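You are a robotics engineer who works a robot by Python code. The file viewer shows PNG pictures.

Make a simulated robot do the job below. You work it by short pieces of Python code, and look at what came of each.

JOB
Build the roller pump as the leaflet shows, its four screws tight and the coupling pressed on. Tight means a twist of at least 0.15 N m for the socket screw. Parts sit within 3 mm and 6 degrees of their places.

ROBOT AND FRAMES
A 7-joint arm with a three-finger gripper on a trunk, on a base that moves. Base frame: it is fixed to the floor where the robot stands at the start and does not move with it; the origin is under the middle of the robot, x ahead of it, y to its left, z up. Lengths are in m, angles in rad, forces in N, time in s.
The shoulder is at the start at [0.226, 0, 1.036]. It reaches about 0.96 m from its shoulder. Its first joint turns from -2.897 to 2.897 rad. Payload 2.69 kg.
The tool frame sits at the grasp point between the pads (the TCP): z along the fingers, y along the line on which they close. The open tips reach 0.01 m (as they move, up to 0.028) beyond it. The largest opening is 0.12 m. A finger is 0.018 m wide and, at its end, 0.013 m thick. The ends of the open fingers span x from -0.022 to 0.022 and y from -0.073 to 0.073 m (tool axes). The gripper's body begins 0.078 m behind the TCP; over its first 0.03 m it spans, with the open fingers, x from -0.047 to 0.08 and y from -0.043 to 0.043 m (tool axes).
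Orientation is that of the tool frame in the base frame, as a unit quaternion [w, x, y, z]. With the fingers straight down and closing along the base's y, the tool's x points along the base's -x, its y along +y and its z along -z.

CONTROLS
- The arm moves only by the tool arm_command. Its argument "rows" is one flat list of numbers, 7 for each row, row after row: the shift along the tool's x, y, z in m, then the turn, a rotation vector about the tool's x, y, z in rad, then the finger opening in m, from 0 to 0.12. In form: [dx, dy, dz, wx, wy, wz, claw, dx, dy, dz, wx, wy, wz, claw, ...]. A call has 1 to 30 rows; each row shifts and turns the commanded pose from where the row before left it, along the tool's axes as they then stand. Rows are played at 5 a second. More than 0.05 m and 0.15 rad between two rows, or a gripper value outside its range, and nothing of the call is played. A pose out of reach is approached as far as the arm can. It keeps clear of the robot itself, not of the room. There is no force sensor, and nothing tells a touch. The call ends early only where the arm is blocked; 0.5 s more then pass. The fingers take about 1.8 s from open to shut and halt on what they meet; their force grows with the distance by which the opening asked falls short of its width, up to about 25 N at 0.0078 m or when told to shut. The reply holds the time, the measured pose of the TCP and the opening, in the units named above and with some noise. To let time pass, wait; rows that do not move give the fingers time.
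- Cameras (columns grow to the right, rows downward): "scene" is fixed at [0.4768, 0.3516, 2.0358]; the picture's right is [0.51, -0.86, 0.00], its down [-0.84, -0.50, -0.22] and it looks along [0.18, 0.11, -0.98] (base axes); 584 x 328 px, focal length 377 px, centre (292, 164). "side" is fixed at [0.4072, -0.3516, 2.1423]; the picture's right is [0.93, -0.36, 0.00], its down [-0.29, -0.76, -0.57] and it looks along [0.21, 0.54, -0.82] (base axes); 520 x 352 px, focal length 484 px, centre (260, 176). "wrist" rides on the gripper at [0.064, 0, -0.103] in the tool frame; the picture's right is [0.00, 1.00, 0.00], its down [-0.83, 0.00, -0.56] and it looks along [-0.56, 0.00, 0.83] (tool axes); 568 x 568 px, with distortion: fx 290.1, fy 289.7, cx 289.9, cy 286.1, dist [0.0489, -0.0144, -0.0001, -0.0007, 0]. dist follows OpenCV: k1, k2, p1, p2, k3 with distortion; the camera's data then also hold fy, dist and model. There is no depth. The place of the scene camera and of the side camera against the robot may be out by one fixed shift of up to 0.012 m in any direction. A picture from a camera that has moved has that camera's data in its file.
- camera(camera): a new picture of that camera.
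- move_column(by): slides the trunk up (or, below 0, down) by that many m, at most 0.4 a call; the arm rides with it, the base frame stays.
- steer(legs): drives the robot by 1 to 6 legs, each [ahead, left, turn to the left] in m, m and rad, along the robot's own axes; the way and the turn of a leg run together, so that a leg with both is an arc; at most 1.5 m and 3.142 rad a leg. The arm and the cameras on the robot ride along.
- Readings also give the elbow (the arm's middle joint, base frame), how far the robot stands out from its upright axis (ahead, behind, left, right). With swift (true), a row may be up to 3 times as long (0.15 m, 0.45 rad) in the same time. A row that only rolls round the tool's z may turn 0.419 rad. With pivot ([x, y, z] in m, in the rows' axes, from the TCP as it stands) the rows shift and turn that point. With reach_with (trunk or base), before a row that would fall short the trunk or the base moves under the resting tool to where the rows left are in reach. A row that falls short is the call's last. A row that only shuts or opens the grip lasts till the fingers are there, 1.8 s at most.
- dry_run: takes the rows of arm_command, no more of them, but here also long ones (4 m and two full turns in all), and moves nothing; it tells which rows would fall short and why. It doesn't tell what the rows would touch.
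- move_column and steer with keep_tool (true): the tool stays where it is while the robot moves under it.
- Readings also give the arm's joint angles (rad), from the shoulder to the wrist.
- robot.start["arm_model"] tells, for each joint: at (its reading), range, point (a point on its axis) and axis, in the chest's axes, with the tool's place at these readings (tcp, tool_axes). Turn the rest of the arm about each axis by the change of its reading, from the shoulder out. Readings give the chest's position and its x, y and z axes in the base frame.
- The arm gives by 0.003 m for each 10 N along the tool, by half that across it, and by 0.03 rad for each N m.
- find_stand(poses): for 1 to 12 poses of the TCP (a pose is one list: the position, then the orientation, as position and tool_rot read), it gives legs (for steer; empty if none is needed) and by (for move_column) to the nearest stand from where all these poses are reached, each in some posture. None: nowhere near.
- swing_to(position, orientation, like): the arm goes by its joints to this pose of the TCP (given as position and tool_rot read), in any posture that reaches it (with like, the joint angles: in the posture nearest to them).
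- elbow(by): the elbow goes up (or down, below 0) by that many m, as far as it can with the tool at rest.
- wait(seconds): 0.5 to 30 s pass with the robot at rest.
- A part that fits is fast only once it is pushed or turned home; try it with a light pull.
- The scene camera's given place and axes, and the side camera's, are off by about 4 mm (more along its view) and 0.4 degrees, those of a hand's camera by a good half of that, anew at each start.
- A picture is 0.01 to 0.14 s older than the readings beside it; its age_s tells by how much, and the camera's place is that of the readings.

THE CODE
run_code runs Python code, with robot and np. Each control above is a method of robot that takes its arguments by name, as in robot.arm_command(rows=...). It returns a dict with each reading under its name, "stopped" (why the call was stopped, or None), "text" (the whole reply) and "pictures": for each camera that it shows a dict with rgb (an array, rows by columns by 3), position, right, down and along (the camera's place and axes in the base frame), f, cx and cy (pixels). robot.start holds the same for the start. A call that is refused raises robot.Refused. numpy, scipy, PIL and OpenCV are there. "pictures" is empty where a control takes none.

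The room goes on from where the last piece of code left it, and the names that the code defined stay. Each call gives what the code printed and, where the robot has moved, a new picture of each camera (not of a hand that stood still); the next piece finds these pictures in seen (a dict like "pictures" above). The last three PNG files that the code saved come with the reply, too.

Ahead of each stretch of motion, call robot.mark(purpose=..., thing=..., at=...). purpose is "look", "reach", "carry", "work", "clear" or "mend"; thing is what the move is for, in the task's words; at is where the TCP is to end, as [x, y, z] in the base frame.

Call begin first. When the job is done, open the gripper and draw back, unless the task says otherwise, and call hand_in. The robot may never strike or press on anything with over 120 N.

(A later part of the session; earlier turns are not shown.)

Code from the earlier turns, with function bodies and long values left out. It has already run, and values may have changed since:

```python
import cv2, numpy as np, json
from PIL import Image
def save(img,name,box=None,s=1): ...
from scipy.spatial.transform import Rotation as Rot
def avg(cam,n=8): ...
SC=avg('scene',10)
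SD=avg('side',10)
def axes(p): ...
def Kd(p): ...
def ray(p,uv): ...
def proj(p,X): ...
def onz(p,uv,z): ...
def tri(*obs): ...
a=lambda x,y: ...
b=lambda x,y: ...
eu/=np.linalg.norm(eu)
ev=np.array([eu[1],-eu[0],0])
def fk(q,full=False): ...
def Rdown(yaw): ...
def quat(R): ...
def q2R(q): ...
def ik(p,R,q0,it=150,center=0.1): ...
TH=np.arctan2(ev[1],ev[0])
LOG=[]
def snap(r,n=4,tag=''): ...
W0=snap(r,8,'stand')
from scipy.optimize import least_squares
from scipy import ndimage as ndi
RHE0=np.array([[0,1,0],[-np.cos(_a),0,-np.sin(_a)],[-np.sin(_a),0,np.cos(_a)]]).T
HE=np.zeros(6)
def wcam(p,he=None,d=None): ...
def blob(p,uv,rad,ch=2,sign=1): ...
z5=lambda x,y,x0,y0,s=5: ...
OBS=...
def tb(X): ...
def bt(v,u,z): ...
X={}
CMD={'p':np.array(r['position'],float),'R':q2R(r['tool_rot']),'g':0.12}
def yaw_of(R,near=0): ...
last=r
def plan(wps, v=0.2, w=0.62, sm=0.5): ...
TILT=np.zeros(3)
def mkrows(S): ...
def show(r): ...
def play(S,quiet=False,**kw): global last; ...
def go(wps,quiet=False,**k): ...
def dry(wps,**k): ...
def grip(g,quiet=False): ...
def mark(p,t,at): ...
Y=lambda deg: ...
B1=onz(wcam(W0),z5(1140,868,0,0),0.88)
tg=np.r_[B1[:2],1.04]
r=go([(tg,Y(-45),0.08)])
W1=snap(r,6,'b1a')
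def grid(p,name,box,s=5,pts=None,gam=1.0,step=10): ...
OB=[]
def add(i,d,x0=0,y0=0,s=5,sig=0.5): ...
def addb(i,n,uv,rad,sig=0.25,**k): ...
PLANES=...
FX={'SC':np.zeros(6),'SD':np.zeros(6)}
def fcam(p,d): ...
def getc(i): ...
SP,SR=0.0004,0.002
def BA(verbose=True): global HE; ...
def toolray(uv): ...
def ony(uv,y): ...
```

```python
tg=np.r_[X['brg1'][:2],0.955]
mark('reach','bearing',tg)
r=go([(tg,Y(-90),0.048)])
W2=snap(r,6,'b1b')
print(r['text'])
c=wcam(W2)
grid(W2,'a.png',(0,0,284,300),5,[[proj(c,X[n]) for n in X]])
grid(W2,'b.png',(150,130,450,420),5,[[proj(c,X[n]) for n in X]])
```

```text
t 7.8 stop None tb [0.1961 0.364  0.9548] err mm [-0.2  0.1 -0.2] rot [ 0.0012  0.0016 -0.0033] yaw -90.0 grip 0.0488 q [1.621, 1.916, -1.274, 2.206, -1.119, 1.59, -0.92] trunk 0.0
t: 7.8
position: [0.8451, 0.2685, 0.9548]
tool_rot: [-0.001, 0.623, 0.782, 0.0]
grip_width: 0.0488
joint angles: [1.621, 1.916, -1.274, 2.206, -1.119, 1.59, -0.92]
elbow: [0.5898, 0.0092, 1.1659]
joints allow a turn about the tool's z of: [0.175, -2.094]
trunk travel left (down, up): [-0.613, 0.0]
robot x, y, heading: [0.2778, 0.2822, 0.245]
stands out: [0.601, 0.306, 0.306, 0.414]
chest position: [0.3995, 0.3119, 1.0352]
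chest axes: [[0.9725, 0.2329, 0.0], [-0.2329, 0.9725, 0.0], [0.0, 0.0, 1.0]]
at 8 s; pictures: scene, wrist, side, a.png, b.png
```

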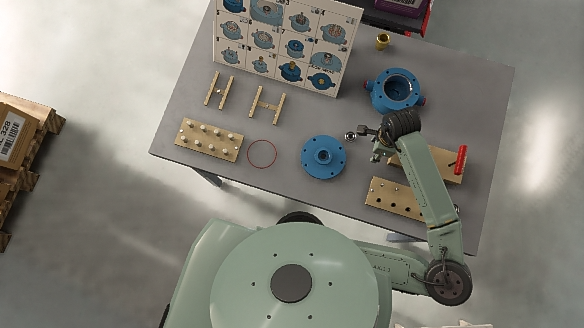

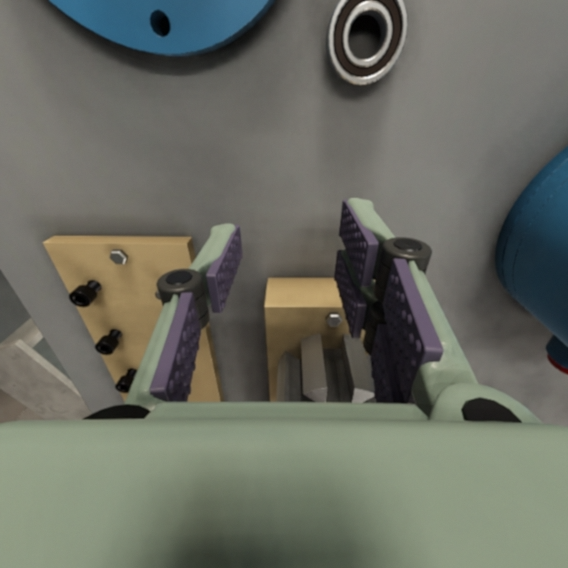

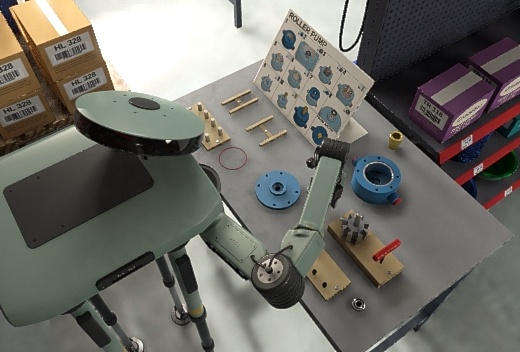

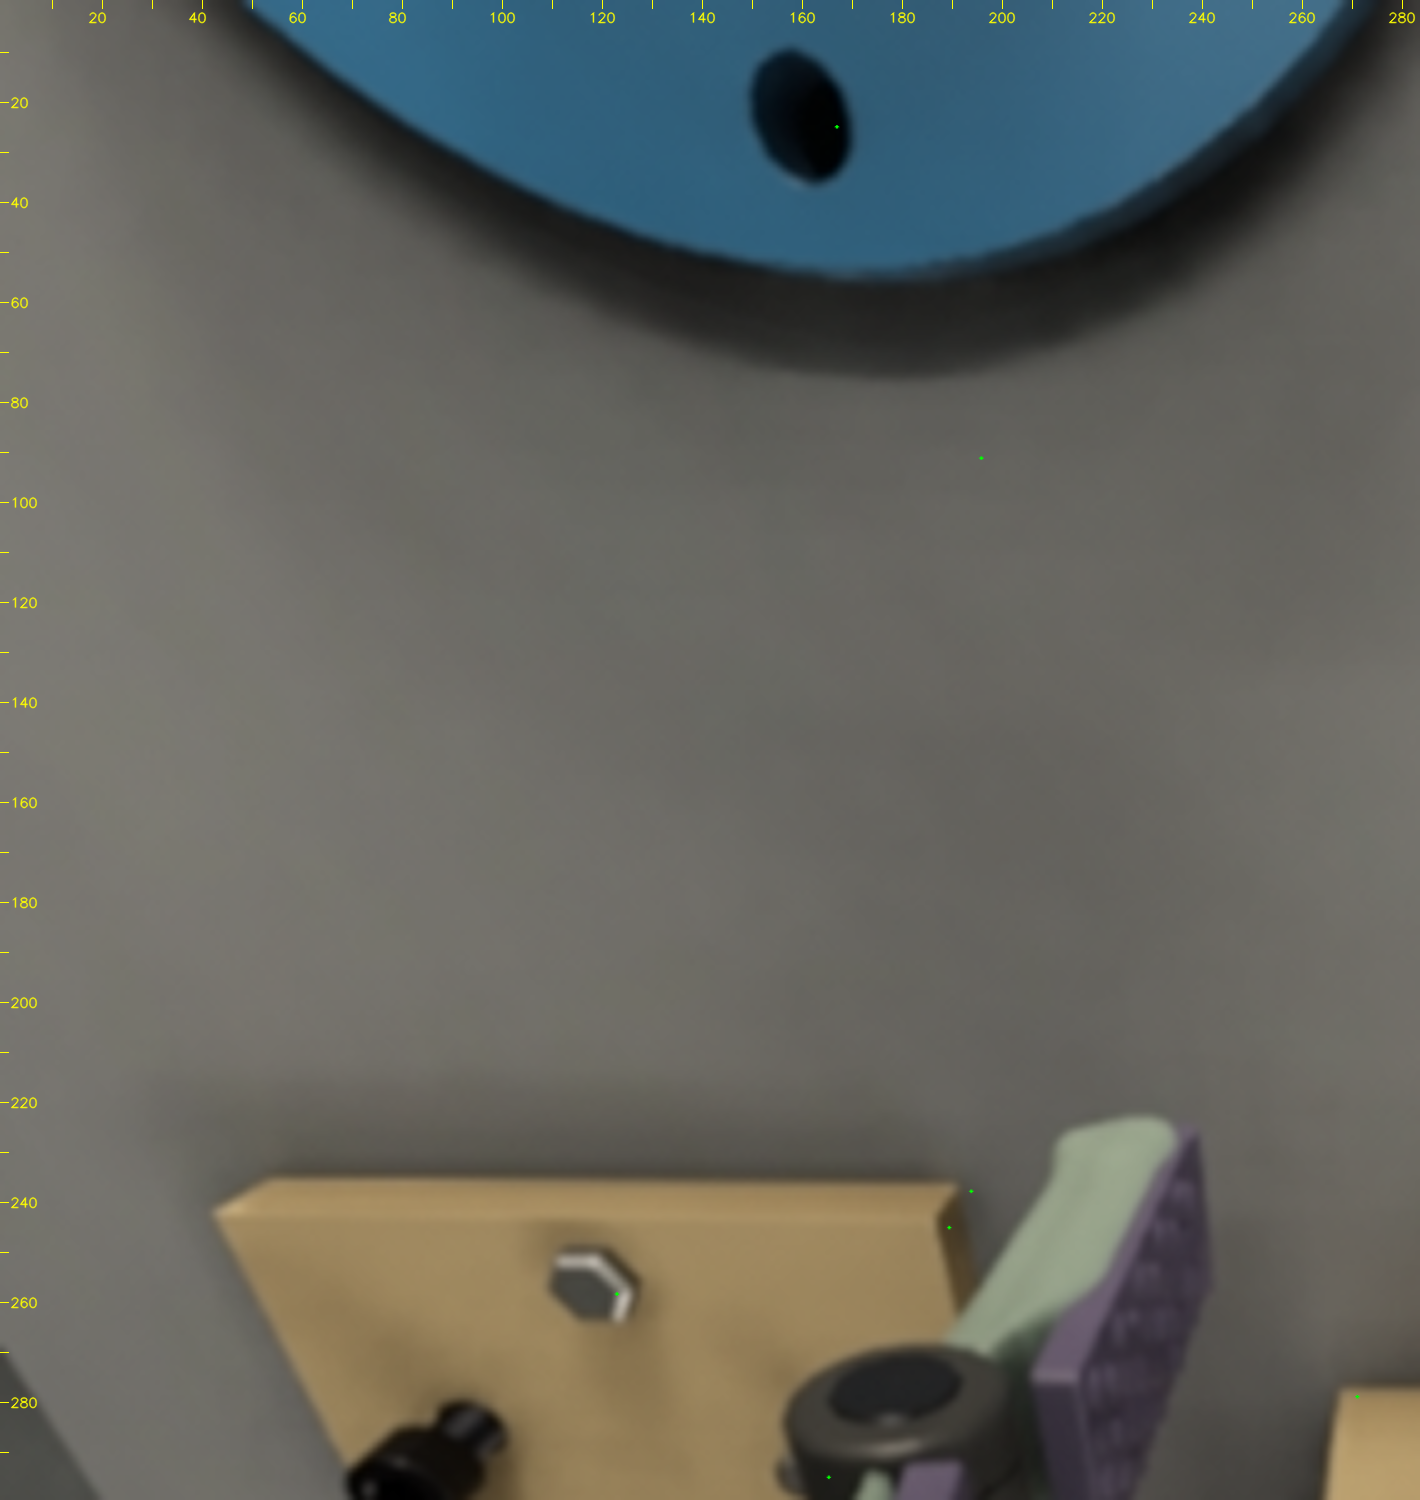

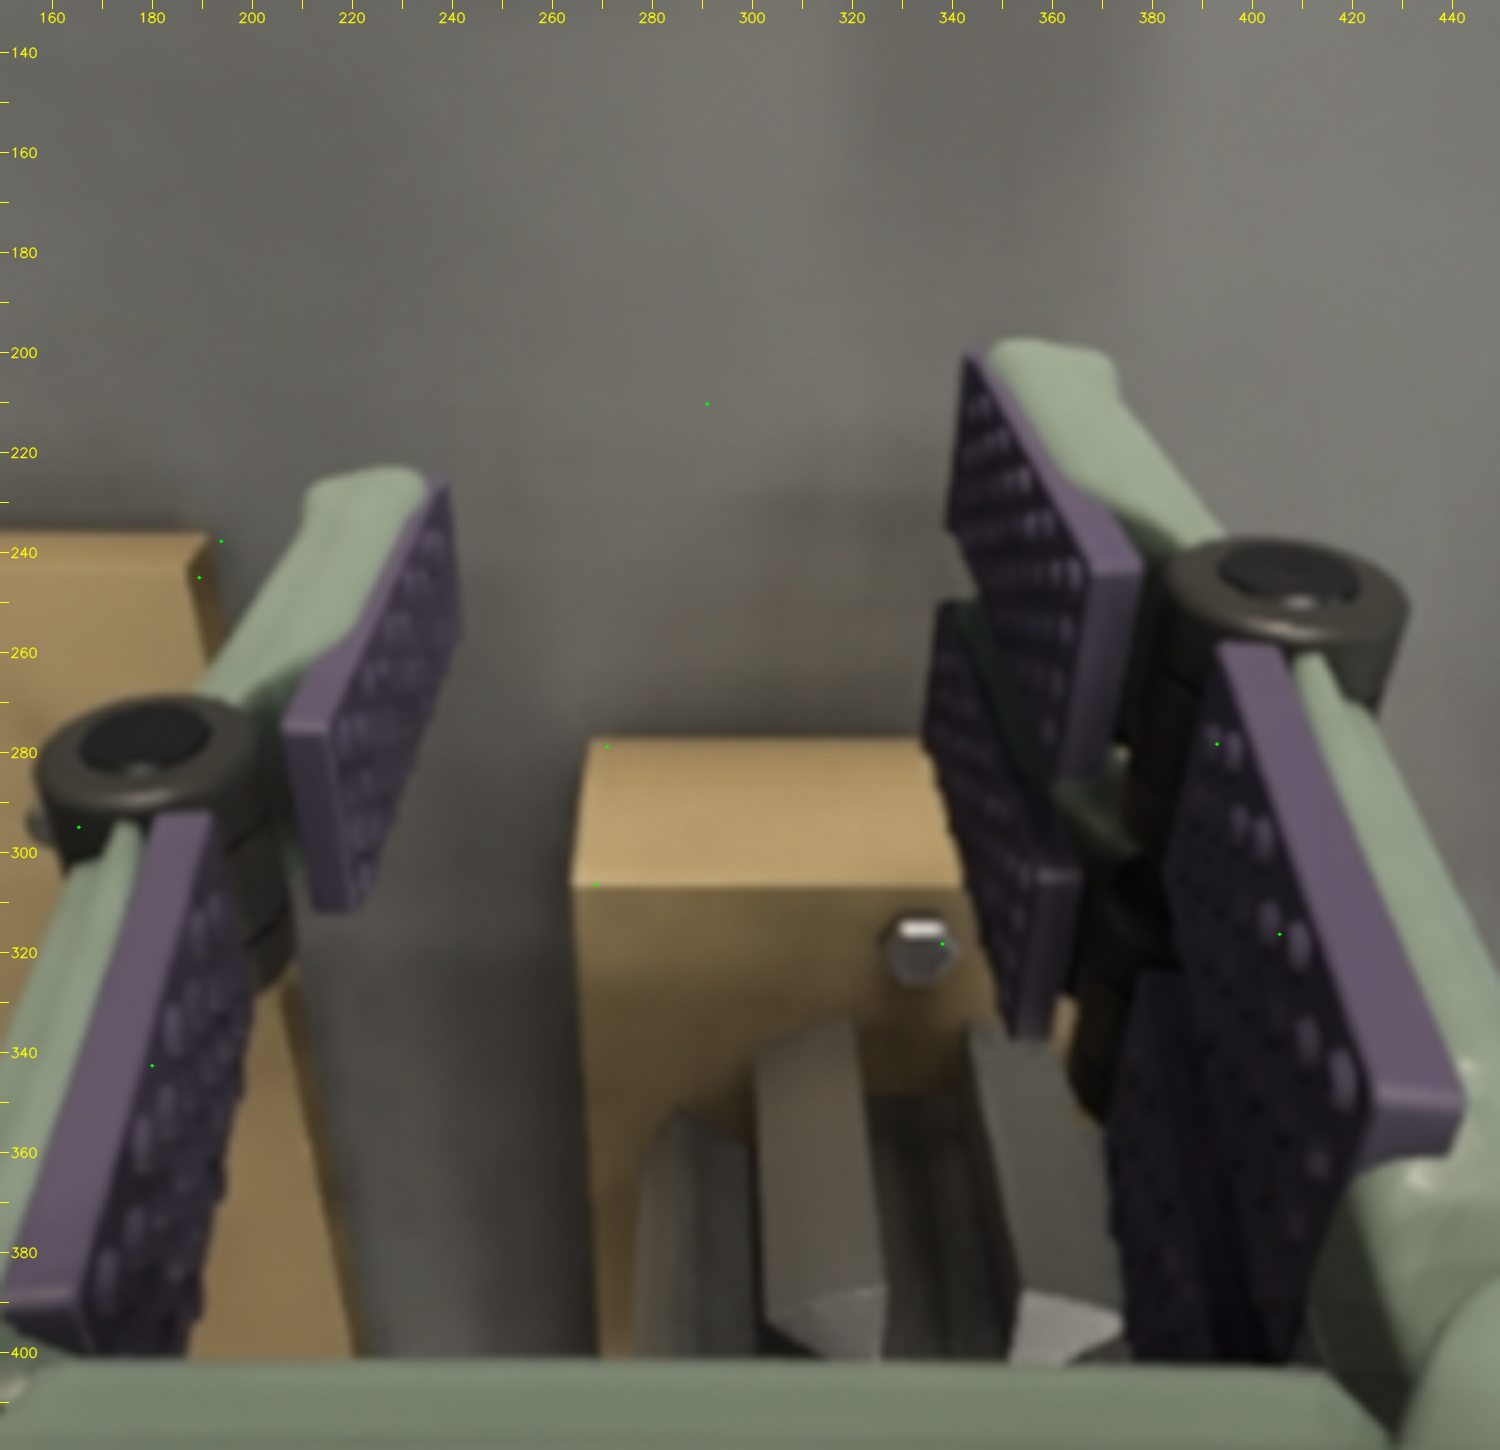

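```python
SC2=avg('scene',6);SD2=avg('side',6)
save(np.hstack([SC['rgb'][20:240,290:480],SC2['rgb'][20:240,290:480]]),'a.png',None,4)
W2b=avg('wrist',4)
print('diff',np.abs(W2b['rgb'][0:100,320:420].astype(float)-W2['rgb'][0:100,320:420]).mean())
grid(W2,'b.png',(300,0,440,110),9)
add(2,{'bdT':(935,1218),'bdB':(958,1184),'bolt1':(588,1290)})
add(2,{'bkNT':(571,886),'bkNB':(591,737),'bolt2':(922,960)},150,130)
addb(2,'cpR',(160,23),12)
BA()
for uv in [(448,478),(463,630),(330,725),(360,910)]: print('g.048 single',ony(z5(*uv,150,130),-0.0244))
for uv in [(964,353),(945,525),(938,602),(922,740),(1090,570),(1035,878)]: print('g.048 double',ony(z5(*uv,150,130),0.0244))
```

```text
diff 2.9377333333333335
HE mm/mrad [ 0.27  0.37 -0.35 -0.72 -1.16 -2.89] +- [0.89 0.81 1.97 2.67 3.08 3.44]
0 rms 0.15 max bdT 0.59 [ 0.2  0.2 -0.   1.2 -0.6 -0.7]
1 rms 0.22 max bolt2 0.88 [-0.7 -0.2  0.  -0.6  1.3  1.2]
2 rms 0.24 max bolt2 0.55 [ 0.3 -0.  -0.  -0.1 -0.4  0.2]
SC rms 0.09 max cpL 0.25 [  0.4  -7.3 -11.5  -4.    2.9   0. ]
SD rms 0.09 max cfL 0.19 [ 0.1 -5.2  1.8 -2.6 -0.3 -4.4]
bdB [0.1309 0.347  0.8773] [0.6 0.8 2.5]
bdT [0.1307 0.3465 0.8869] [0.6 0.8 2.5]
bkFB [0.2703 0.315  0.8773] [1.1 0.9 2.5]
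bkFT [0.2603 0.3224 0.9302] [12.2  5.8 20.8]
bkNB [0.181  0.3148 0.8773] [0.7 0.9 2.5]
bkNT [0.1806 0.3145 0.9124] [0.7 0.9 2.5]
bolt1 [0.0868 0.3382 0.8915] [0.7 0.8 2.4]
bolt2 [0.2248 0.3065 0.9169] [1.  1.  2.6]
brg1 [0.1953 0.3657 0.8775] [ 2.7  1.6 11.7]
cfL [0.1851 0.5523 0.8879] [0.9 1.  2.4]
cfR [0.1838 0.4675 0.8879] [0.7 0.7 2.4]
cnL [0.1004 0.5536 0.8879] [0.9 0.9 2.4]
cnR [0.0992 0.4687 0.8879] [0.7 0.7 2.4]
cpL [0.1429 0.5704 0.8879] [0.9 1.  2.4]
cpR [0.1413 0.4505 0.8879] [0.6 0.6 2.4]
hfL [0.4472 0.3983 0.9412] [2.  1.2 2.8]
hfR [0.4466 0.3134 0.9412] [2.1 1.2 2.8]
hnL [0.3621 0.3984 0.9412] [1.6 1.  2.8]
hnR [0.3614 0.3136 0.9412] [1.7 1.  2.8]
hpL [0.4048 0.4158 0.9412] [1.8 1.1 2.8]
hpR [0.4039 0.2959 0.9412] [2.  1.1 2.8]
pin1 [0.1113 0.3149 0.8993] [0.7 1.6 4.2]
pin2 [0.1113 0.2697 0.8983] [0.8 2.1 4.2]
shaft [0.2253 0.2539 1.0097] [1.8 1.9 3. ]
g.048 single [ 0.009  -0.0244  0.0328]
g.048 single [-0.0077 -0.0244  0.0325]
g.048 single [ 0.0128 -0.0244 -0.0199]
g.048 single [-0.003  -0.0244 -0.02  ]
g.048 double [0.023  0.0244 0.0282]
g.048 double [0.0061 0.0244 0.0285]
g.048 double [-0.0019  0.0244  0.0278]
g.048 double [-0.0188  0.0244  0.0287]
g.048 double [ 0.0253  0.0244 -0.0219]
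g.048 double [ 0.0009  0.0244 -0.0211]
at 8 s; pictures: a.png, b.png
```

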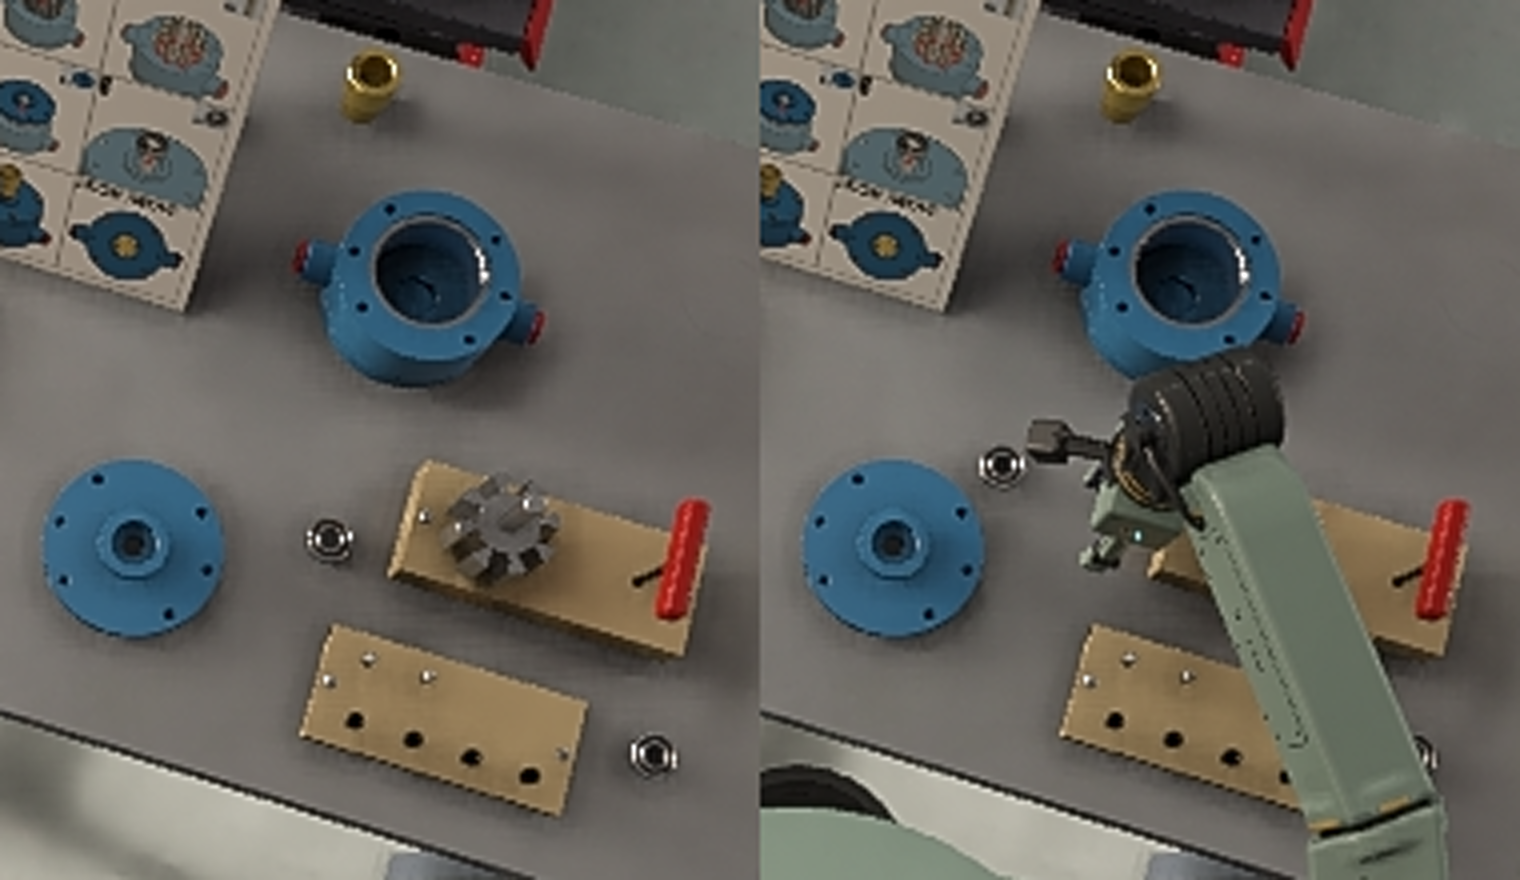

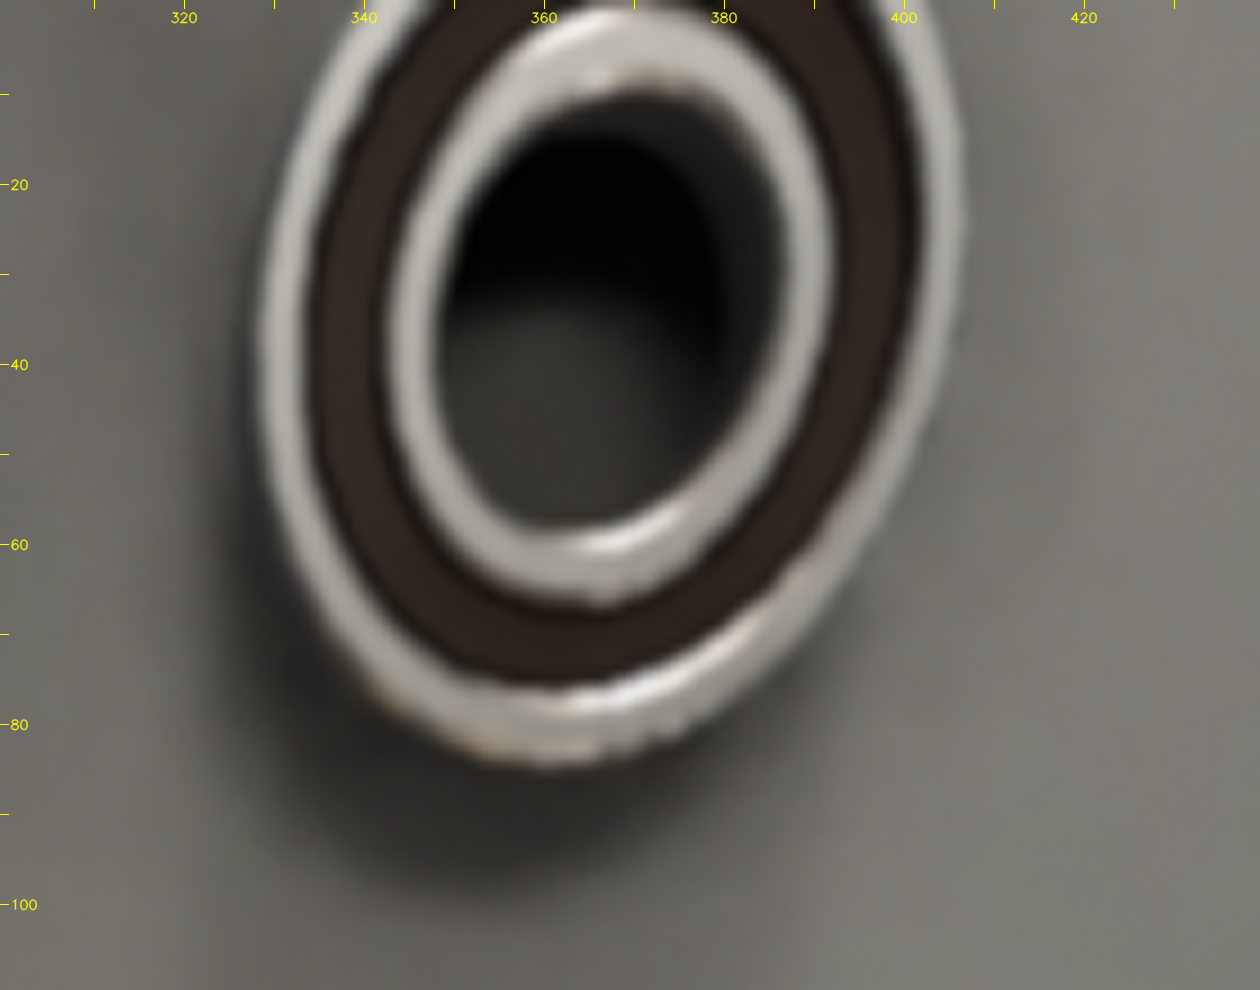

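```python
def samp(p,c,Xs,ch=None):
    uv=proj(c,Xs.reshape(-1,3));img=p['rgb'].astype(float)
    if ch is None: g=img.mean(2)
    elif isinstance(ch,int): g=img[...,ch]
    else: g=img@np.array(ch,float)
    return ndi.map_coordinates(g,[uv[:,1],uv[:,0]],order=3,cval=np.nan,mode='constant').reshape(Xs.shape[:-1])
def ortho(p,C,half,name=None,res=None,c=None,gam=1,circ=(),pts=(),N=1000):
    # top view in bench axes: up = +v, left = +u
    c=wcam(p) if c is None else c
    t=np.linspace(half,-half,N);V_,U_=np.meshgrid(t,t,indexing='ij')
    Xs=np.array(C)+V_[...,None]*ev+U_[...,None]*eu
    K,d=Kd(c);Xc=(Xs-c['position'])@axes(c);x=Xc[...,0]/Xc[...,2];y=Xc[...,1]/Xc[...,2];r2=x*x+y*y;k=1+d[0]*r2+d[1]*r2*r2
    xd=x*k+2*d[2]*x*y+d[3]*(r2+2*x*x);yd=y*k+d[2]*(r2+2*y*y)+2*d[3]*x*y
    im=cv2.remap(p['rgb'],(K[0,0]*xd+K[0,2]).astype(np.float32),(K[1,1]*yd+K[1,2]).astype(np.float32),cv2.INTER_CUBIC)
    if gam!=1: im=(255*(im/255.)**gam).astype(np.uint8)
    s=(N-1)/(2*half);f=lambda Xp:((half-(np.array(Xp)-C)@eu)*s,(half-(np.array(Xp)-C)@ev)*s)
    for Xp,rr in circ:
        x,y=f(Xp)
        for an in np.arange(0,6.28,0.12): cv2.circle(im,(int((x+rr*s*np.cos(an))*16),int((y+rr*s*np.sin(an))*16)),18,(0,255,0),-1,cv2.LINE_AA,4)
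    for Xp in pts:
        x,y=f(Xp);cv2.drawMarker(im,(int(round(x)),int(round(y))),(255,0,255),cv2.MARKER_CROSS,14,1)
    st=0.005 if half<0.04 else 0.01
    for k in np.arange(-int(half/st),int(half/st)+1):
        q=int((half-k*st)*s);cv2.line(im,(q,0),(q,8),(255,255,0),1);cv2.line(im,(0,q),(8,q),(255,255,0),1)
        cv2.putText(im,str(int(round(k*st*1e3))),(q-10,22),0,0.45,(255,255,0),1,cv2.LINE_AA);cv2.putText(im,str(int(round(k*st*1e3))),(10,q+5),0,0.45,(255,255,0),1,cv2.LINE_AA)
    if name: Image.fromarray(im).save(name)
    return im
def edges(p,c,C,r,w,sign,ch=None,ang=None,thr=3):
    an=np.radians(np.arange(0,360,4.) if ang is None else np.array(ang,float))
    D=np.cos(an)[:,None]*ev+np.sin(an)[:,None]*eu
    rr=np.linspace(r-w,r+w,41)
    g=samp(p,c,np.array(C)+rr[None,:,None]*D[:,None,:],ch)
    dg=np.gradient(ndi.gaussian_filter1d(g,1.0,axis=1),axis=1)
    dg=dg*sign if sign else np.abs(dg)
    E=[]
    for i in range(len(an)):
        if np.isnan(dg[i]).any(): continue
        j=int(np.argmax(dg[i]))
        if j in(0,40) or np.ptp(g[i])<thr: continue
        o=0.5*(dg[i,j-1]-dg[i,j+1])/(dg[i,j-1]-2*dg[i,j]+dg[i,j+1]-1e-12)
        E.append(np.array(C)+(rr[j]+o*(rr[1]-rr[0]))*D[i])
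    return np.array(E)
def fitcirc(p,C,r,w,sign,ch=None,ang=None,c=None,fixr=False,thr=8,it=2,verbose=True):
    c=wcam(p) if c is None else c;C=np.array(C,float)
    for k in range(it):
        E=edges(p,c,C,r,w if k==0 else w*0.7,sign,ch,ang,thr)
        f=lambda x:np.hypot(E[:,0]-x[0],E[:,1]-x[1])-(r if fixr else x[2])
        s=least_squares(f,np.r_[C[:2],r][:2 if fixr else 3],loss='cauchy',f_scale=0.00015,x_scale=1e-3)
        C[:2]=s.x[:2];r=r if fixr else s.x[2]
    e=f(s.x)
    if verbose: print('circle',tb(C),'r mm',round(r*1e3,2),'n',len(E),'in',int((np.abs(e)<0.0003).sum()),'mad',round(float(np.median(np.abs(e)))*1e3,3))
    return C,r,E[np.abs(e)<0.0004]
c=wcam(W2);Cb=onz(c,(367,33),0.8865)
fitcirc(W2,Cb,0.0075,0.002,1);fitcirc(W2,Cb,0.010,0.0015,-1);fitcirc(W2,Cb,0.0135,0.0015,1);Cb,_,_=fitcirc(W2,Cb,0.016,0.0015,-1)
HC=np.mean([X[n] for n in PLANES['hz']],0);CC=np.mean([X[n] for n in PLANES['cz']],0);print('HC',tb(HC),'CC',tb(CC))
ortho(W0,HC,0.08,'a.png',gam=0.7)
ortho(W0,CC,0.08,'b.png',gam=0.7)
ortho(SC,HC,0.08,'c.png',c=getc('SC'),gam=0.6)
for uv in [(843,1068),(787,1255),(762,1345)]: print('g.12 double',ony(z5(*uv,268,0),0.06))
for uv in [(905,243),(965,450)]: print('g.12 single',ony(z5(*uv,0,200,6),-0.06))
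```

```text
circle [0.2309 0.447  0.8865] r mm 8.24 n 90 in 67 mad 0.145
circle [0.2313 0.4471 0.8865] r mm 10.67 n 78 in 65 mad 0.065
circle [0.2312 0.4475 0.8865] r mm 14.97 n 66 in 60 mad 0.112
circle [0.2312 0.4469 0.8865] r mm 16.98 n 64 in 53 mad 0.086
HC [0.4043 0.3559 0.9412] CC [0.1421 0.5105 0.8879]
g.12 double [0.0225 0.06   0.0122]
g.12 double [0.0057 0.06   0.0122]
g.12 double [-0.0033  0.06    0.0118]
g.12 single [ 0.0096 -0.06    0.0138]
g.12 single [-0.0079 -0.06    0.0137]
at 8 s; pictures: a.png, b.png, c.png
```

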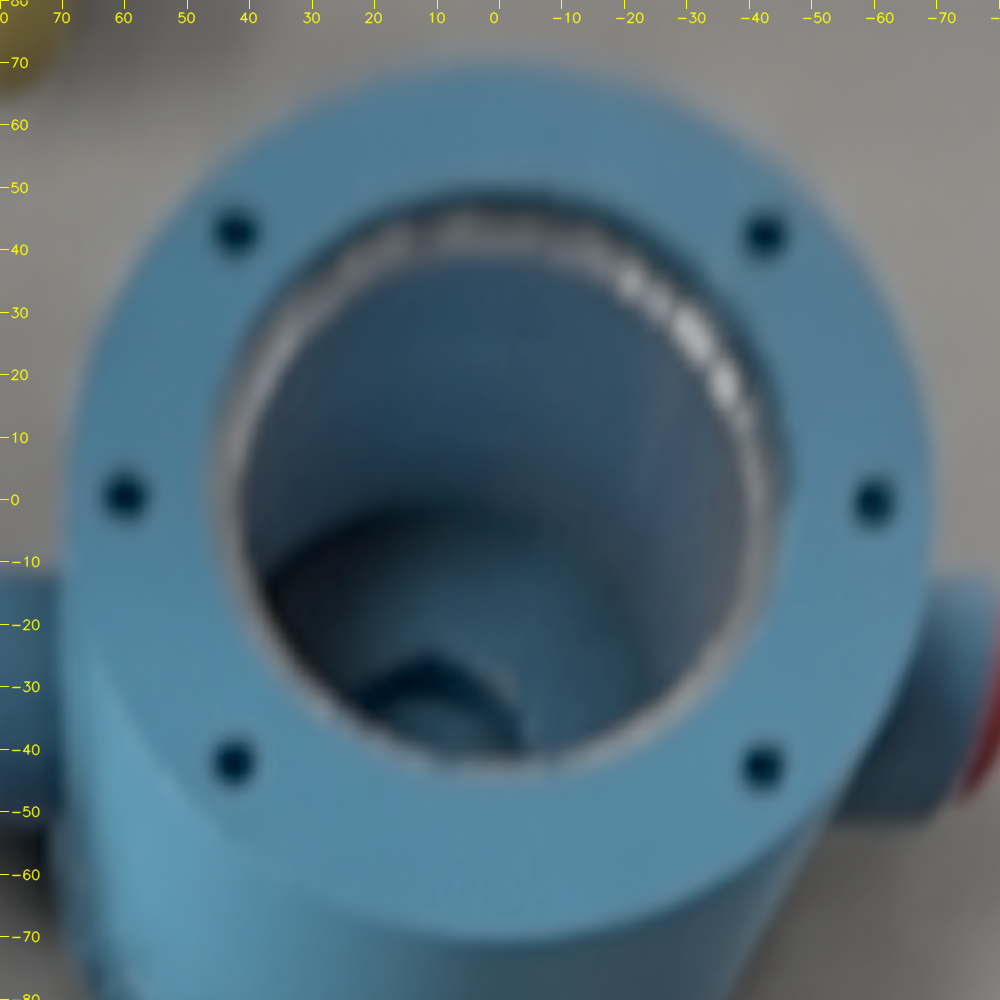

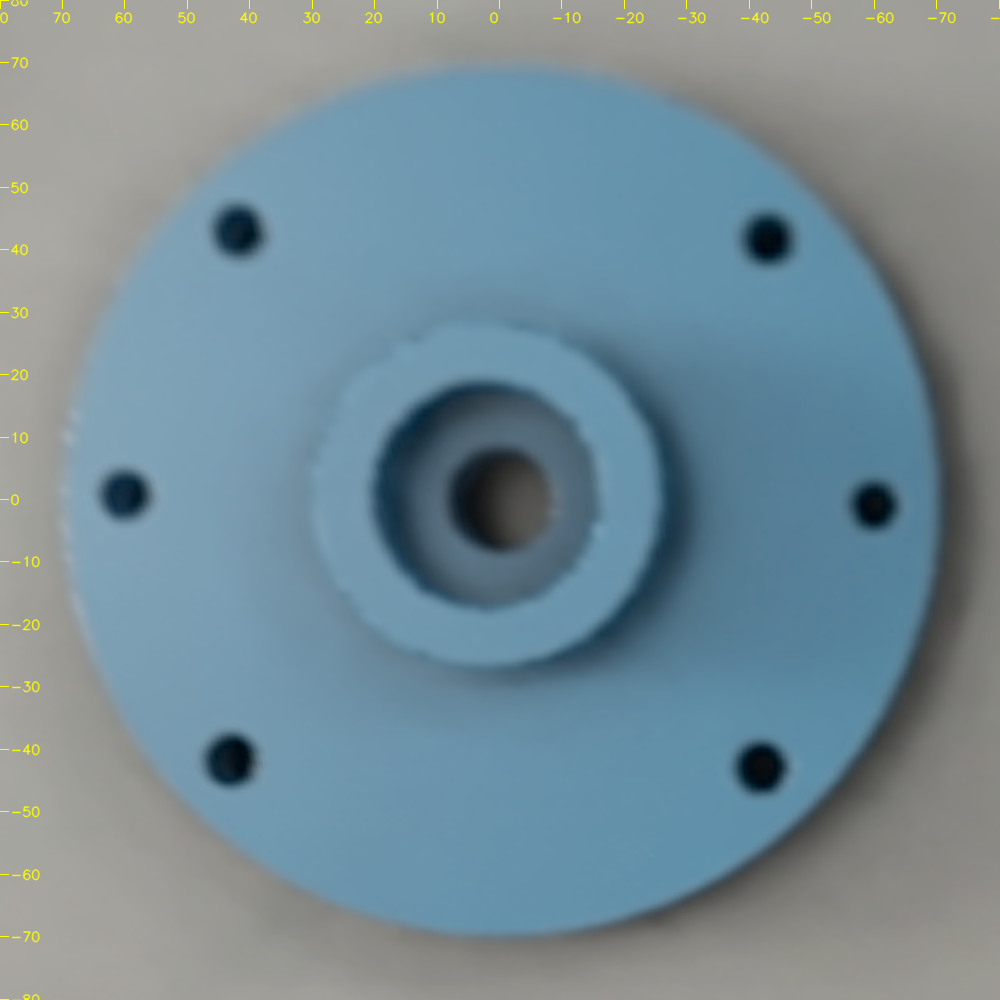

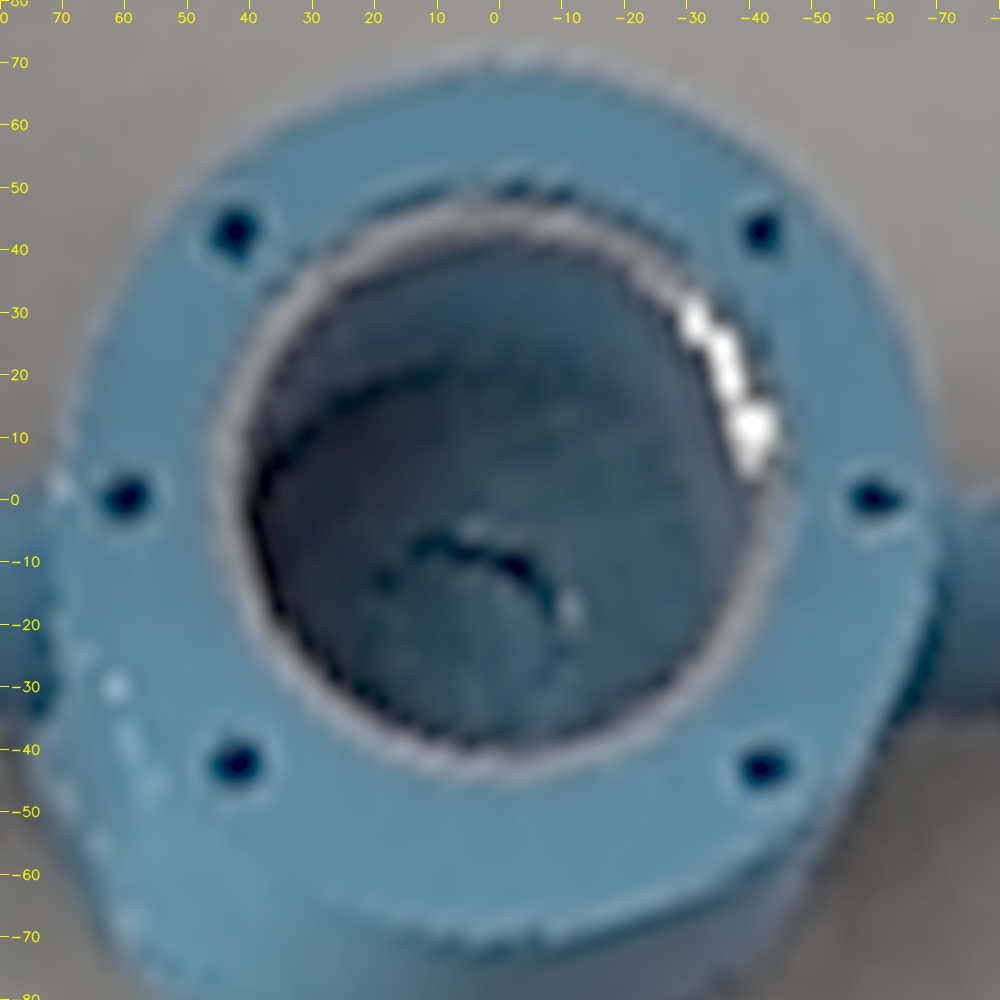

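```python
FING=[]
for uv,Pt in [((843,1068),(.0215,.06,.0102)),((787,1255),(.0045,.06,.0102)),((762,1345),(-.0045,.06,.0102))]: FING.append((z5(*uv,268,0),Pt))
for uv,Pt in [((905,243),(.0085,-.06,.0102)),((965,450),(-.0085,-.06,.0102))]: FING.append((z5(*uv,0,200,6),Pt))
for uv,Pt in [((448,478),(.0085,-.0244,.028)),((463,630),(-.0085,-.0244,.028)),((964,353),(.0215,.0244,.028)),((945,525),(.0045,.0244,.028)),((938,602),(-.0045,.0244,.028)),((922,740),(-.0215,.0244,.028))]: FING.append((z5(*uv,150,130),Pt))
FUV=np.array([f[0] for f in FING]);FPT=np.array([f[1] for f in FING])
def tcam(he=None): return wcam({**W0,'R':np.eye(3),'tcp':np.zeros(3)},he,d=np.zeros(6))
def BA(verbose=True,pr=None):
    global HE
    names=sorted({o[1] for o in OB if sum(1 for q in OB if q[1]==o[1])>=2})
    ob=[o for o in OB if o[1] in names]
    views=sorted({o[0] for o in ob if not isinstance(o[0],str)})
    for n in names:
        if n not in X: X[n]=tri(*[(getc(o[0]),o[2]) for o in ob if o[1]==n])[0]
    x0=np.r_[HE,FX['SC'],FX['SD'],np.concatenate([LOG[i].get('d',np.zeros(6)) for i in views]),np.concatenate([X[n] for n in names])]
    nv=len(views);ix={n:j for j,n in enumerate(names)}
    G={i:([ix[o[1]] for o in ob if o[0]==i],np.array([o[2] for o in ob if o[0]==i]),np.array([o[3] for o in ob if o[0]==i])) for i in views+['SC','SD']}
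    def res(x,det=False):
        Pp=x[18+6*nv:].reshape(-1,3);out=[];D={}
        for j,i in enumerate(views+['SC','SD']):
            c=fcam(SC,x[6:12]) if i=='SC' else fcam(SD,x[12:18]) if i=='SD' else wcam(LOG[i],x[:6],x[18+6*j:24+6*j])
            e=proj(c,Pp[G[i][0]])-G[i][1];D[i]=e;out.append((e/G[i][2][:,None]).ravel())
        if det: return D
        out+= [x[:3]/0.002,x[3:6]/0.004,x[6:9]/0.01,x[9:12]/0.007,x[12:15]/0.01,x[15:18]/0.007,(x[18:18+6*nv].reshape(-1,6)/np.r_[[SP]*3,[SR]*3]).ravel()]
        out.append((proj(tcam(x[:6]),FPT)-FUV).ravel()/0.8)
        for k,L in PLANES.items():
            zz=np.array([Pp[ix[n],2] for n in L if n in ix])
            if len(zz): out.append((zz-zz.mean())/0.0001)
        return np.concatenate(out)
    s=least_squares(res,x0,x_scale=1e-3,loss='soft_l1',f_scale=2.0,max_nfev=40);x=s.x
    HE=x[:6];FX['SC']=x[6:12];FX['SD']=x[12:18]
    for j,i in enumerate(views): LOG[i]['d']=x[18+6*j:24+6*j]
    C=np.sqrt(np.diag(np.linalg.pinv(s.jac.T@s.jac)))
    for n in names: X[n]=x[18+6*nv:].reshape(-1,3)[ix[n]]
    D=res(x,True)
    print('HE mm/mrad',np.round(HE*1e3,2),'+-',np.round(C[:6]*1e3,2),'finger rms',round(float(np.sqrt(((proj(tcam(),FPT)-FUV)**2).mean())),2))
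    if verbose:
        for i in D: print(i,'rms',round(float(np.sqrt((D[i]**2).mean())),2),'max',names[G[i][0][int(np.argmax(np.abs(D[i]).max(1)))]],round(float(np.abs(D[i]).max()),2),np.round(LOG[i]['d']*1e3,1) if not isinstance(i,str) else np.round(FX[i]*1e3,1))
        for n in (names if pr is None else pr): print(n,tb(X[n]),np.round(C[18+6*nv:].reshape(-1,3)[ix[n]]*1e3,1))
BA()
print(proj(tcam(),FPT)-FUV)
ZT=X['bdB'][2]
Cb=onz(wcam(W2),(367,33),ZT+0.01)
fitcirc(W2,Cb,0.0105,0.0015,-1);Cb,_,_=fitcirc(W2,Cb,0.017,0.0015,-1)
```

```text
HE mm/mrad [-0.96  0.09 -3.27  1.02  0.8  -5.19] +- [0.38 0.41 0.33 2.28 2.65 2.32] finger rms 0.45
0 rms 0.16 max bdT 0.59 [ 0.   0.  -0.1  0.8  0.5 -1.4]
1 rms 0.22 max bolt2 0.83 [-0.7 -0.1  0.1 -0.5  1.3  1.2]
2 rms 0.24 max bolt2 0.47 [ 0.7  0.1  0.1  0.  -0.6  0.1]
SC rms 0.09 max cpL 0.24 [  1.2  -7.7 -11.4  -4.9   2.7   1.8]
SD rms 0.09 max hfL 0.2 [ 1.5 -4.8  2.1 -2.7 -0.5 -3.6]
bdB [0.1311 0.3461 0.8805] [0.6 0.7 1.5]
bdT [0.1309 0.3456 0.8902] [0.5 0.7 1.5]
bkFB [0.2702 0.3145 0.8805] [1.  0.8 1.5]
bkFT [0.2604 0.3219 0.9332] [12.7  6.  21.6]
bkNB [0.1811 0.3141 0.8805] [0.6 0.8 1.5]
bkNT [0.1808 0.3138 0.9156] [0.6 0.8 1.5]
bolt1 [0.087  0.3372 0.8947] [0.6 0.7 1.4]
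bolt2 [0.2249 0.3059 0.9201] [0.9 1.  1.7]
brg1 [0.1953 0.3649 0.8807] [ 2.7  1.6 11.4]
cfL [0.1848 0.5511 0.8914] [0.7 0.7 1.3]
cfR [0.1836 0.4665 0.8914] [0.6 0.5 1.3]
cnL [0.1002 0.5523 0.8914] [0.7 0.7 1.3]
cnR [0.0992 0.4676 0.8914] [0.6 0.5 1.3]
cpL [0.1426 0.5691 0.8914] [0.7 0.8 1.3]
cpR [0.1412 0.4494 0.8914] [0.5 0.4 1.3]
hfL [0.4466 0.398  0.9439] [2.  0.9 1.6]
hfR [0.4464 0.3132 0.9439] [2.  0.9 1.6]
hnL [0.3619 0.3979 0.9439] [1.5 0.7 1.6]
hnR [0.3614 0.3133 0.9439] [1.6 0.7 1.6]
hpL [0.4044 0.4154 0.9439] [1.7 0.8 1.6]
hpR [0.4038 0.2957 0.9439] [1.9 0.8 1.6]
pin1 [0.1116 0.3139 0.9024] [0.6 1.5 3.7]
pin2 [0.1116 0.2685 0.901 ] [0.6 2.  3.7]
shaft [0.2259 0.2536 1.0128] [1.8 1.9 2.2]
[[ 0.094  -0.2319]
 [-0.0283 -0.1389]
 [-0.2963 -0.5178]
 [ 0.1657  0.5777]
 [-0.08   -0.3866]
 [ 0.1244  0.6382]
 [ 0.2016  1.2092]
 [-0.0747 -0.5026]
 [-0.0128 -0.5484]
 [-0.3747  0.3949]
 [-0.1649  0.7798]]
circle [0.2309 0.4462 0.8905] r mm 10.61 n 79 in 65 mad 0.064
circle [0.2309 0.446  0.8905] r mm 16.88 n 64 in 53 mad 0.091
at 8 s; pictures: none, as the robot has not moved
```

```python
Z=lambda P,z: np.r_[P[0],P[1],z]
mark('reach','bearing',Z(Cb,0.914))
r=go([(Z(Cb,0.945),Y(-75),0.046,0.15),(Z(Cb,0.914),None,None,0.06)])
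W3=snap(r,6,'b1c')
c=wcam(W3)
fitcirc(W3,Cb,0.0105,0.0018,-1)
grid(W3,'a.png',(190,160,400,330),6,[[proj(c,X[n]) for n in X],[proj(c,Cb)]])
```

```text
t 10.0 stop None tb [0.2301 0.4469 0.9141] err mm [-1.   0.7  0.1] rot [-0.001  -0.0017 -0.0064] yaw -75.0 grip 0.0466 q [1.354, 1.899, -1.386, 2.227, -1.203, 1.511, -0.927] trunk 0.0
circle [0.2294 0.4476 0.8905] r mm 10.77 n 90 in 77 mad 0.11
at 10 s; pictures: scene, wrist, side, a.png
```

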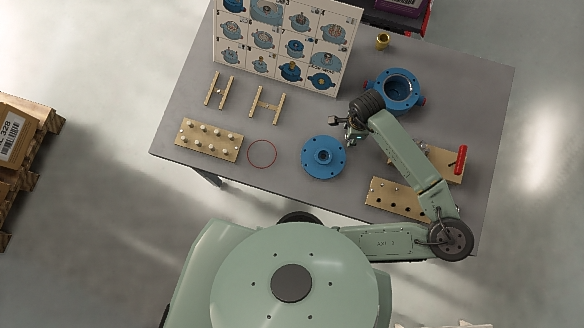

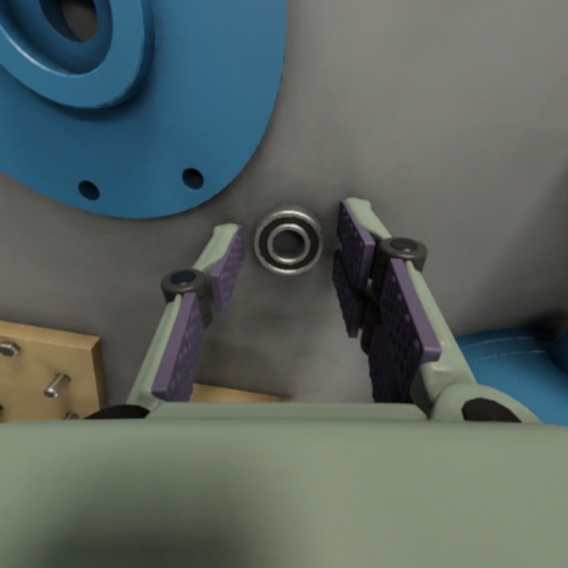

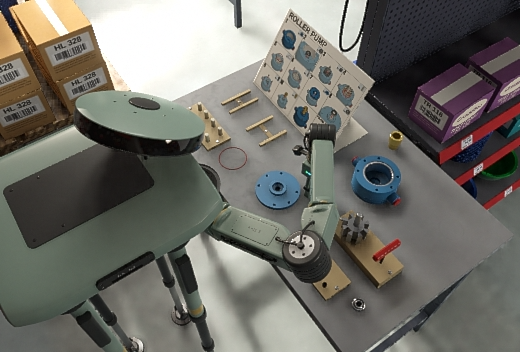

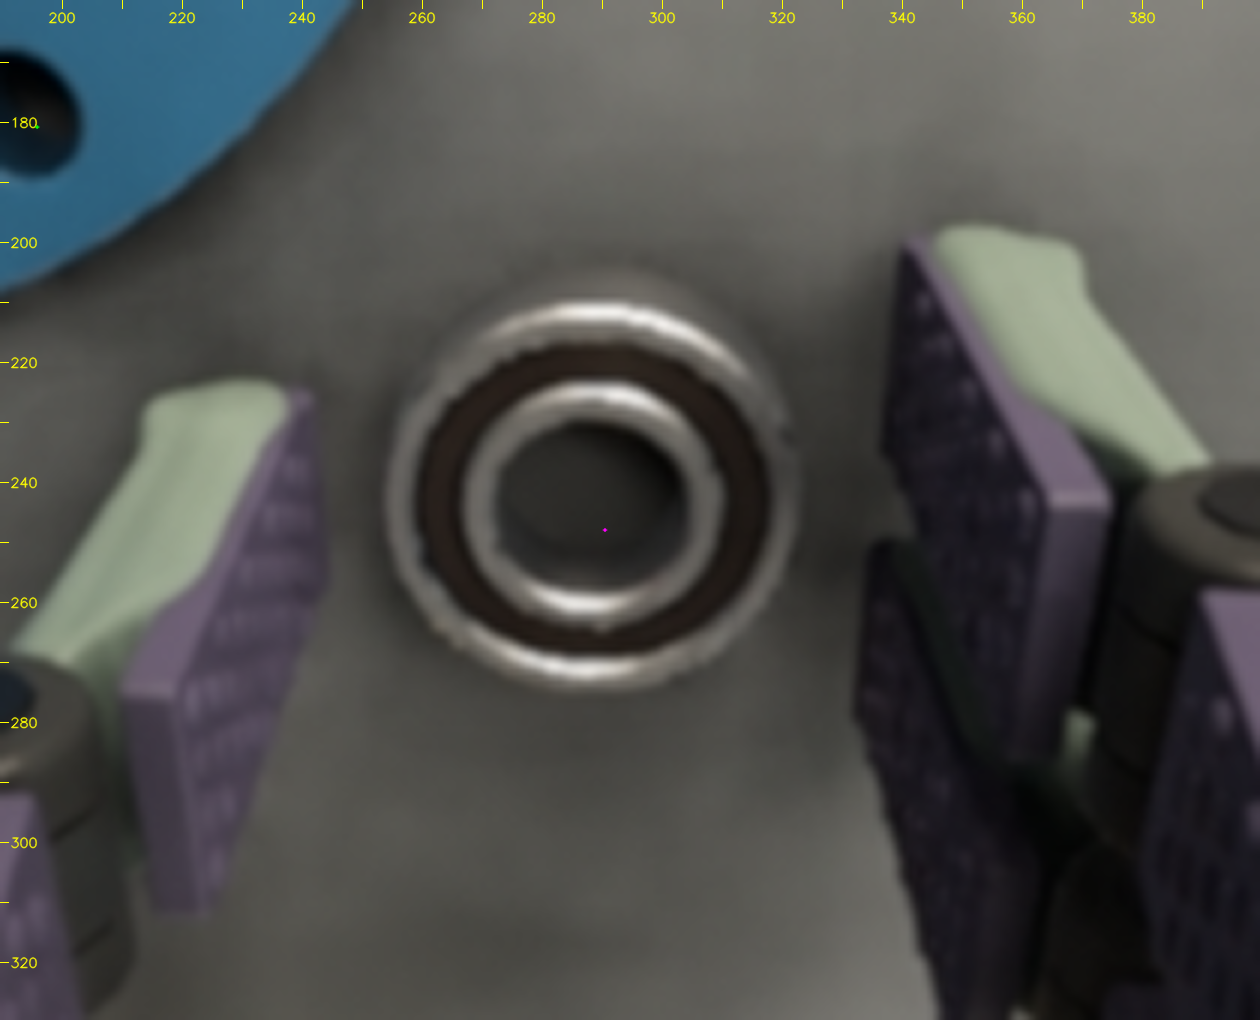

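```python
def addc(i,n,C,r,w,sign,sig=0.2,**k):
    c=wcam(LOG[i]);C2,r2,E=fitcirc(LOG[i],C,r,w,sign,**k)
    OB[:]=[o for o in OB if not(o[0]==i and o[1]==n)];OB.append((i,n,proj(c,C2),sig));return C2,r2
addc(2,'brgB',Cb,0.0105,0.0018,-1);addc(3,'brgB',Cb,0.0105,0.0018,-1)
addc(3,'cfR',X['cfR'],0.004,0.0025,1,ch=2);addc(3,'cpR',X['cpR'],0.0038,0.0025,1,ch=2);addc(2,'cpR',X['cpR'],0.0038,0.002,1,ch=2)
addc(1,'cfR',X['cfR'],0.004,0.002,1,ch=2);addc(1,'cpR',X['cpR'],0.0038,0.002,1,ch=2)
add(3,{'bolt1':(8.5,349.5)},s=1,sig=1)
BA(pr=['brgB','bdB','cpR','cfR','hpR','bolt1'])
def camdev(p):
    c=wcam(p,np.zeros(6),np.zeros(6));return np.round((p['position']-c['position'])*1e3,1),np.round(Rot.from_matrix(axes(p)@axes(c).T).as_rotvec()*1e3,1)
for p in LOG: print(p['tag'],camdev(p),np.round(p['d']*1e3,1))
print(robot.start['chest position'],[p['chest'] for p in LOG])
for p in LOG:
    pp,RR=fk(p['q']);Rc=p['chestax'].T;print(np.round((p['chest']+Rc@pp-p['tcp'])*1e3,1),np.round(Rot.from_matrix(Rc@RR@p['R'].T).as_rotvec()*1e3,1))
```

```text
circle [0.2309 0.4462 0.8905] r mm 10.61 n 78 in 65 mad 0.063
circle [0.2294 0.4476 0.8905] r mm 10.77 n 90 in 77 mad 0.11
circle [0.1823 0.467  0.8914] r mm 4.34 n 90 in 90 mad 0.058
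circle [0.1401 0.4502 0.8914] r mm 4.09 n 90 in 90 mad 0.031
circle [0.141  0.4494 0.8914] r mm 4.1 n 90 in 90 mad 0.032
circle [0.1837 0.4666 0.8914] r mm 4.22 n 90 in 90 mad 0.044
circle [0.1413 0.4496 0.8914] r mm 3.99 n 90 in 88 mad 0.045
HE mm/mrad [-1.17  0.2  -3.38  2.21  2.42 -6.25] +- [0.36 0.38 0.33 2.08 2.43 2.25] finger rms 0.43
0 rms 0.17 max bdT 0.62 [-0.2  0.1 -0.1  1.1  1.7 -1.9]
1 rms 0.21 max bolt2 0.84 [-1.1 -0.2 -0.  -0.8  1.6  1.2]
2 rms 0.26 max bolt1 0.61 [ 0.3  0.2 -0.2  0.  -0.7  1.4]
3 rms 0.27 max bolt1 0.58 [ 0.8 -0.1  0.4 -0.9  0.4  0.2]
SC rms 0.09 max cpL 0.24 [  1.1  -7.7 -11.6  -5.2   3.2   2.4]
SD rms 0.09 max hfL 0.21 [ 1.7 -4.9  2.3 -2.7  0.2 -3.4]
brgB [0.2304 0.4466 0.8895] [0.5 0.3 0.9]
bdB [0.1303 0.3457 0.8791] [0.5 0.6 1.4]
cpR [0.1405 0.4495 0.8914] [0.4 0.3 0.8]
cfR [0.1829 0.4665 0.8914] [0.4 0.3 0.8]
hpR [0.4033 0.2959 0.9434] [1.8 0.7 1.6]
bolt1 [0.086  0.3365 0.8931] [0.5 0.6 1. ]
stand (array([-0.7,  1.7, -0.4]), array([ 0.2, -0.6,  1. ])) [-0.2  0.1 -0.1  1.1  1.7 -1.9]
b1a (array([-1.5,  1.6, -0.2]), array([-4. , -0.8,  5.4])) [-1.1 -0.2 -0.  -0.8  1.6  1.2]
b1b (array([-0.1, -0.7, -1.2]), array([ 1.1, -2.4,  5. ])) [ 0.3  0.2 -0.2  0.  -0.7  1.4]
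b1c (array([ 0.1, -0.1, -0.3]), array([-0.5, -0.6,  2.5])) [ 0.8 -0.1  0.4 -0.9  0.4  0.2]
[0.1268, -0.0004, 1.0366] [array([0.4009, 0.3123, 1.0355]), array([0.4011, 0.3125, 1.035 ]), array([0.3995, 0.3119, 1.0352]), array([0.3995, 0.3119, 1.0352])]
[ 0.9  0.6 -1. ] [-1.3  0.3 -5.2]
[ 0.3 -0.1 -0.5] [-4.5 -0.4 -2.6]
[ 0.9 -0.2 -0.6] [ 0.5 -1.8  0.6]
[ 1.3 -0.2 -0.5] [ 0.6 -1.2 -0.2]
at 10 s; pictures: none, as the robot has not moved
```

```python
SP=0.0006
def tool_of(p):
    d=p.get('d',np.zeros(6));return p['tcp']+d[:3],Rot.from_rotvec(d[3:]).as_matrix()@p['R']
def intool(p,Xw):
    t,R=tool_of(p);return R.T@(np.array(Xw)-t)
print(intool(W3,X['brgB']))
mark('reach','bearing',Z(CMD['p'],0.9125))
go([(Z(CMD['p'],0.9125),None,0.040)],sm=0.2)
r=grip(0.026)
W4=snap(r,4,'b1 held')
def tview(p): # picture with the tool as the frame, tool z down
    q=dict(p);q['R']=Rdown(TH);q['tcp']=np.zeros(3);q['d']=np.zeros(6);return q
def tl(Xv): return Rdown(TH).T@np.array(Xv)
def fitin(p,Pt,r,w,sign,**k):
    C,rr,E=fitcirc(tview(p),Rdown(TH)@np.array(Pt,float),r,w,sign,verbose=False,**k);print('in tool mm',np.round(tl(C)*1e3,2),'r',round(rr*1e3,2),len(E));return tl(C),rr
for zz in (0.022,0.023,0.024): fitin(W4,(0,0,zz),0.0107,0.0018,-1)
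grid(W4,'a.png',(190,160,400,330),6)
```

```text
[ 0.0002 -0.0005  0.0251]
t 10.7 stop None tb [0.2301 0.4473 0.9109] err mm [-1.1  1.1 -1.6] rot [-0.001  -0.0017 -0.0064] yaw -75.0 grip 0.0401 q [1.358, 1.897, -1.388, 2.232, -1.206, 1.508, -0.925] trunk 0.0
t 11.5 stop None tb [0.2299 0.4472 0.911 ] err mm [-1.2  1.  -1.5] rot [-0.001  -0.0017 -0.0064] yaw -75.0 grip 0.0342 q [1.358, 1.897, -1.388, 2.232, -1.206, 1.51, -0.925] trunk 0.0
in tool mm [ 1.1  0.4 22. ] r 10.79 79
in tool mm [ 0.62  0.4  23.  ] r 10.87 79
in tool mm [ 0.14  0.4  24.  ] r 10.96 79
at 12 s; pictures: scene, wrist, side, a.png
```

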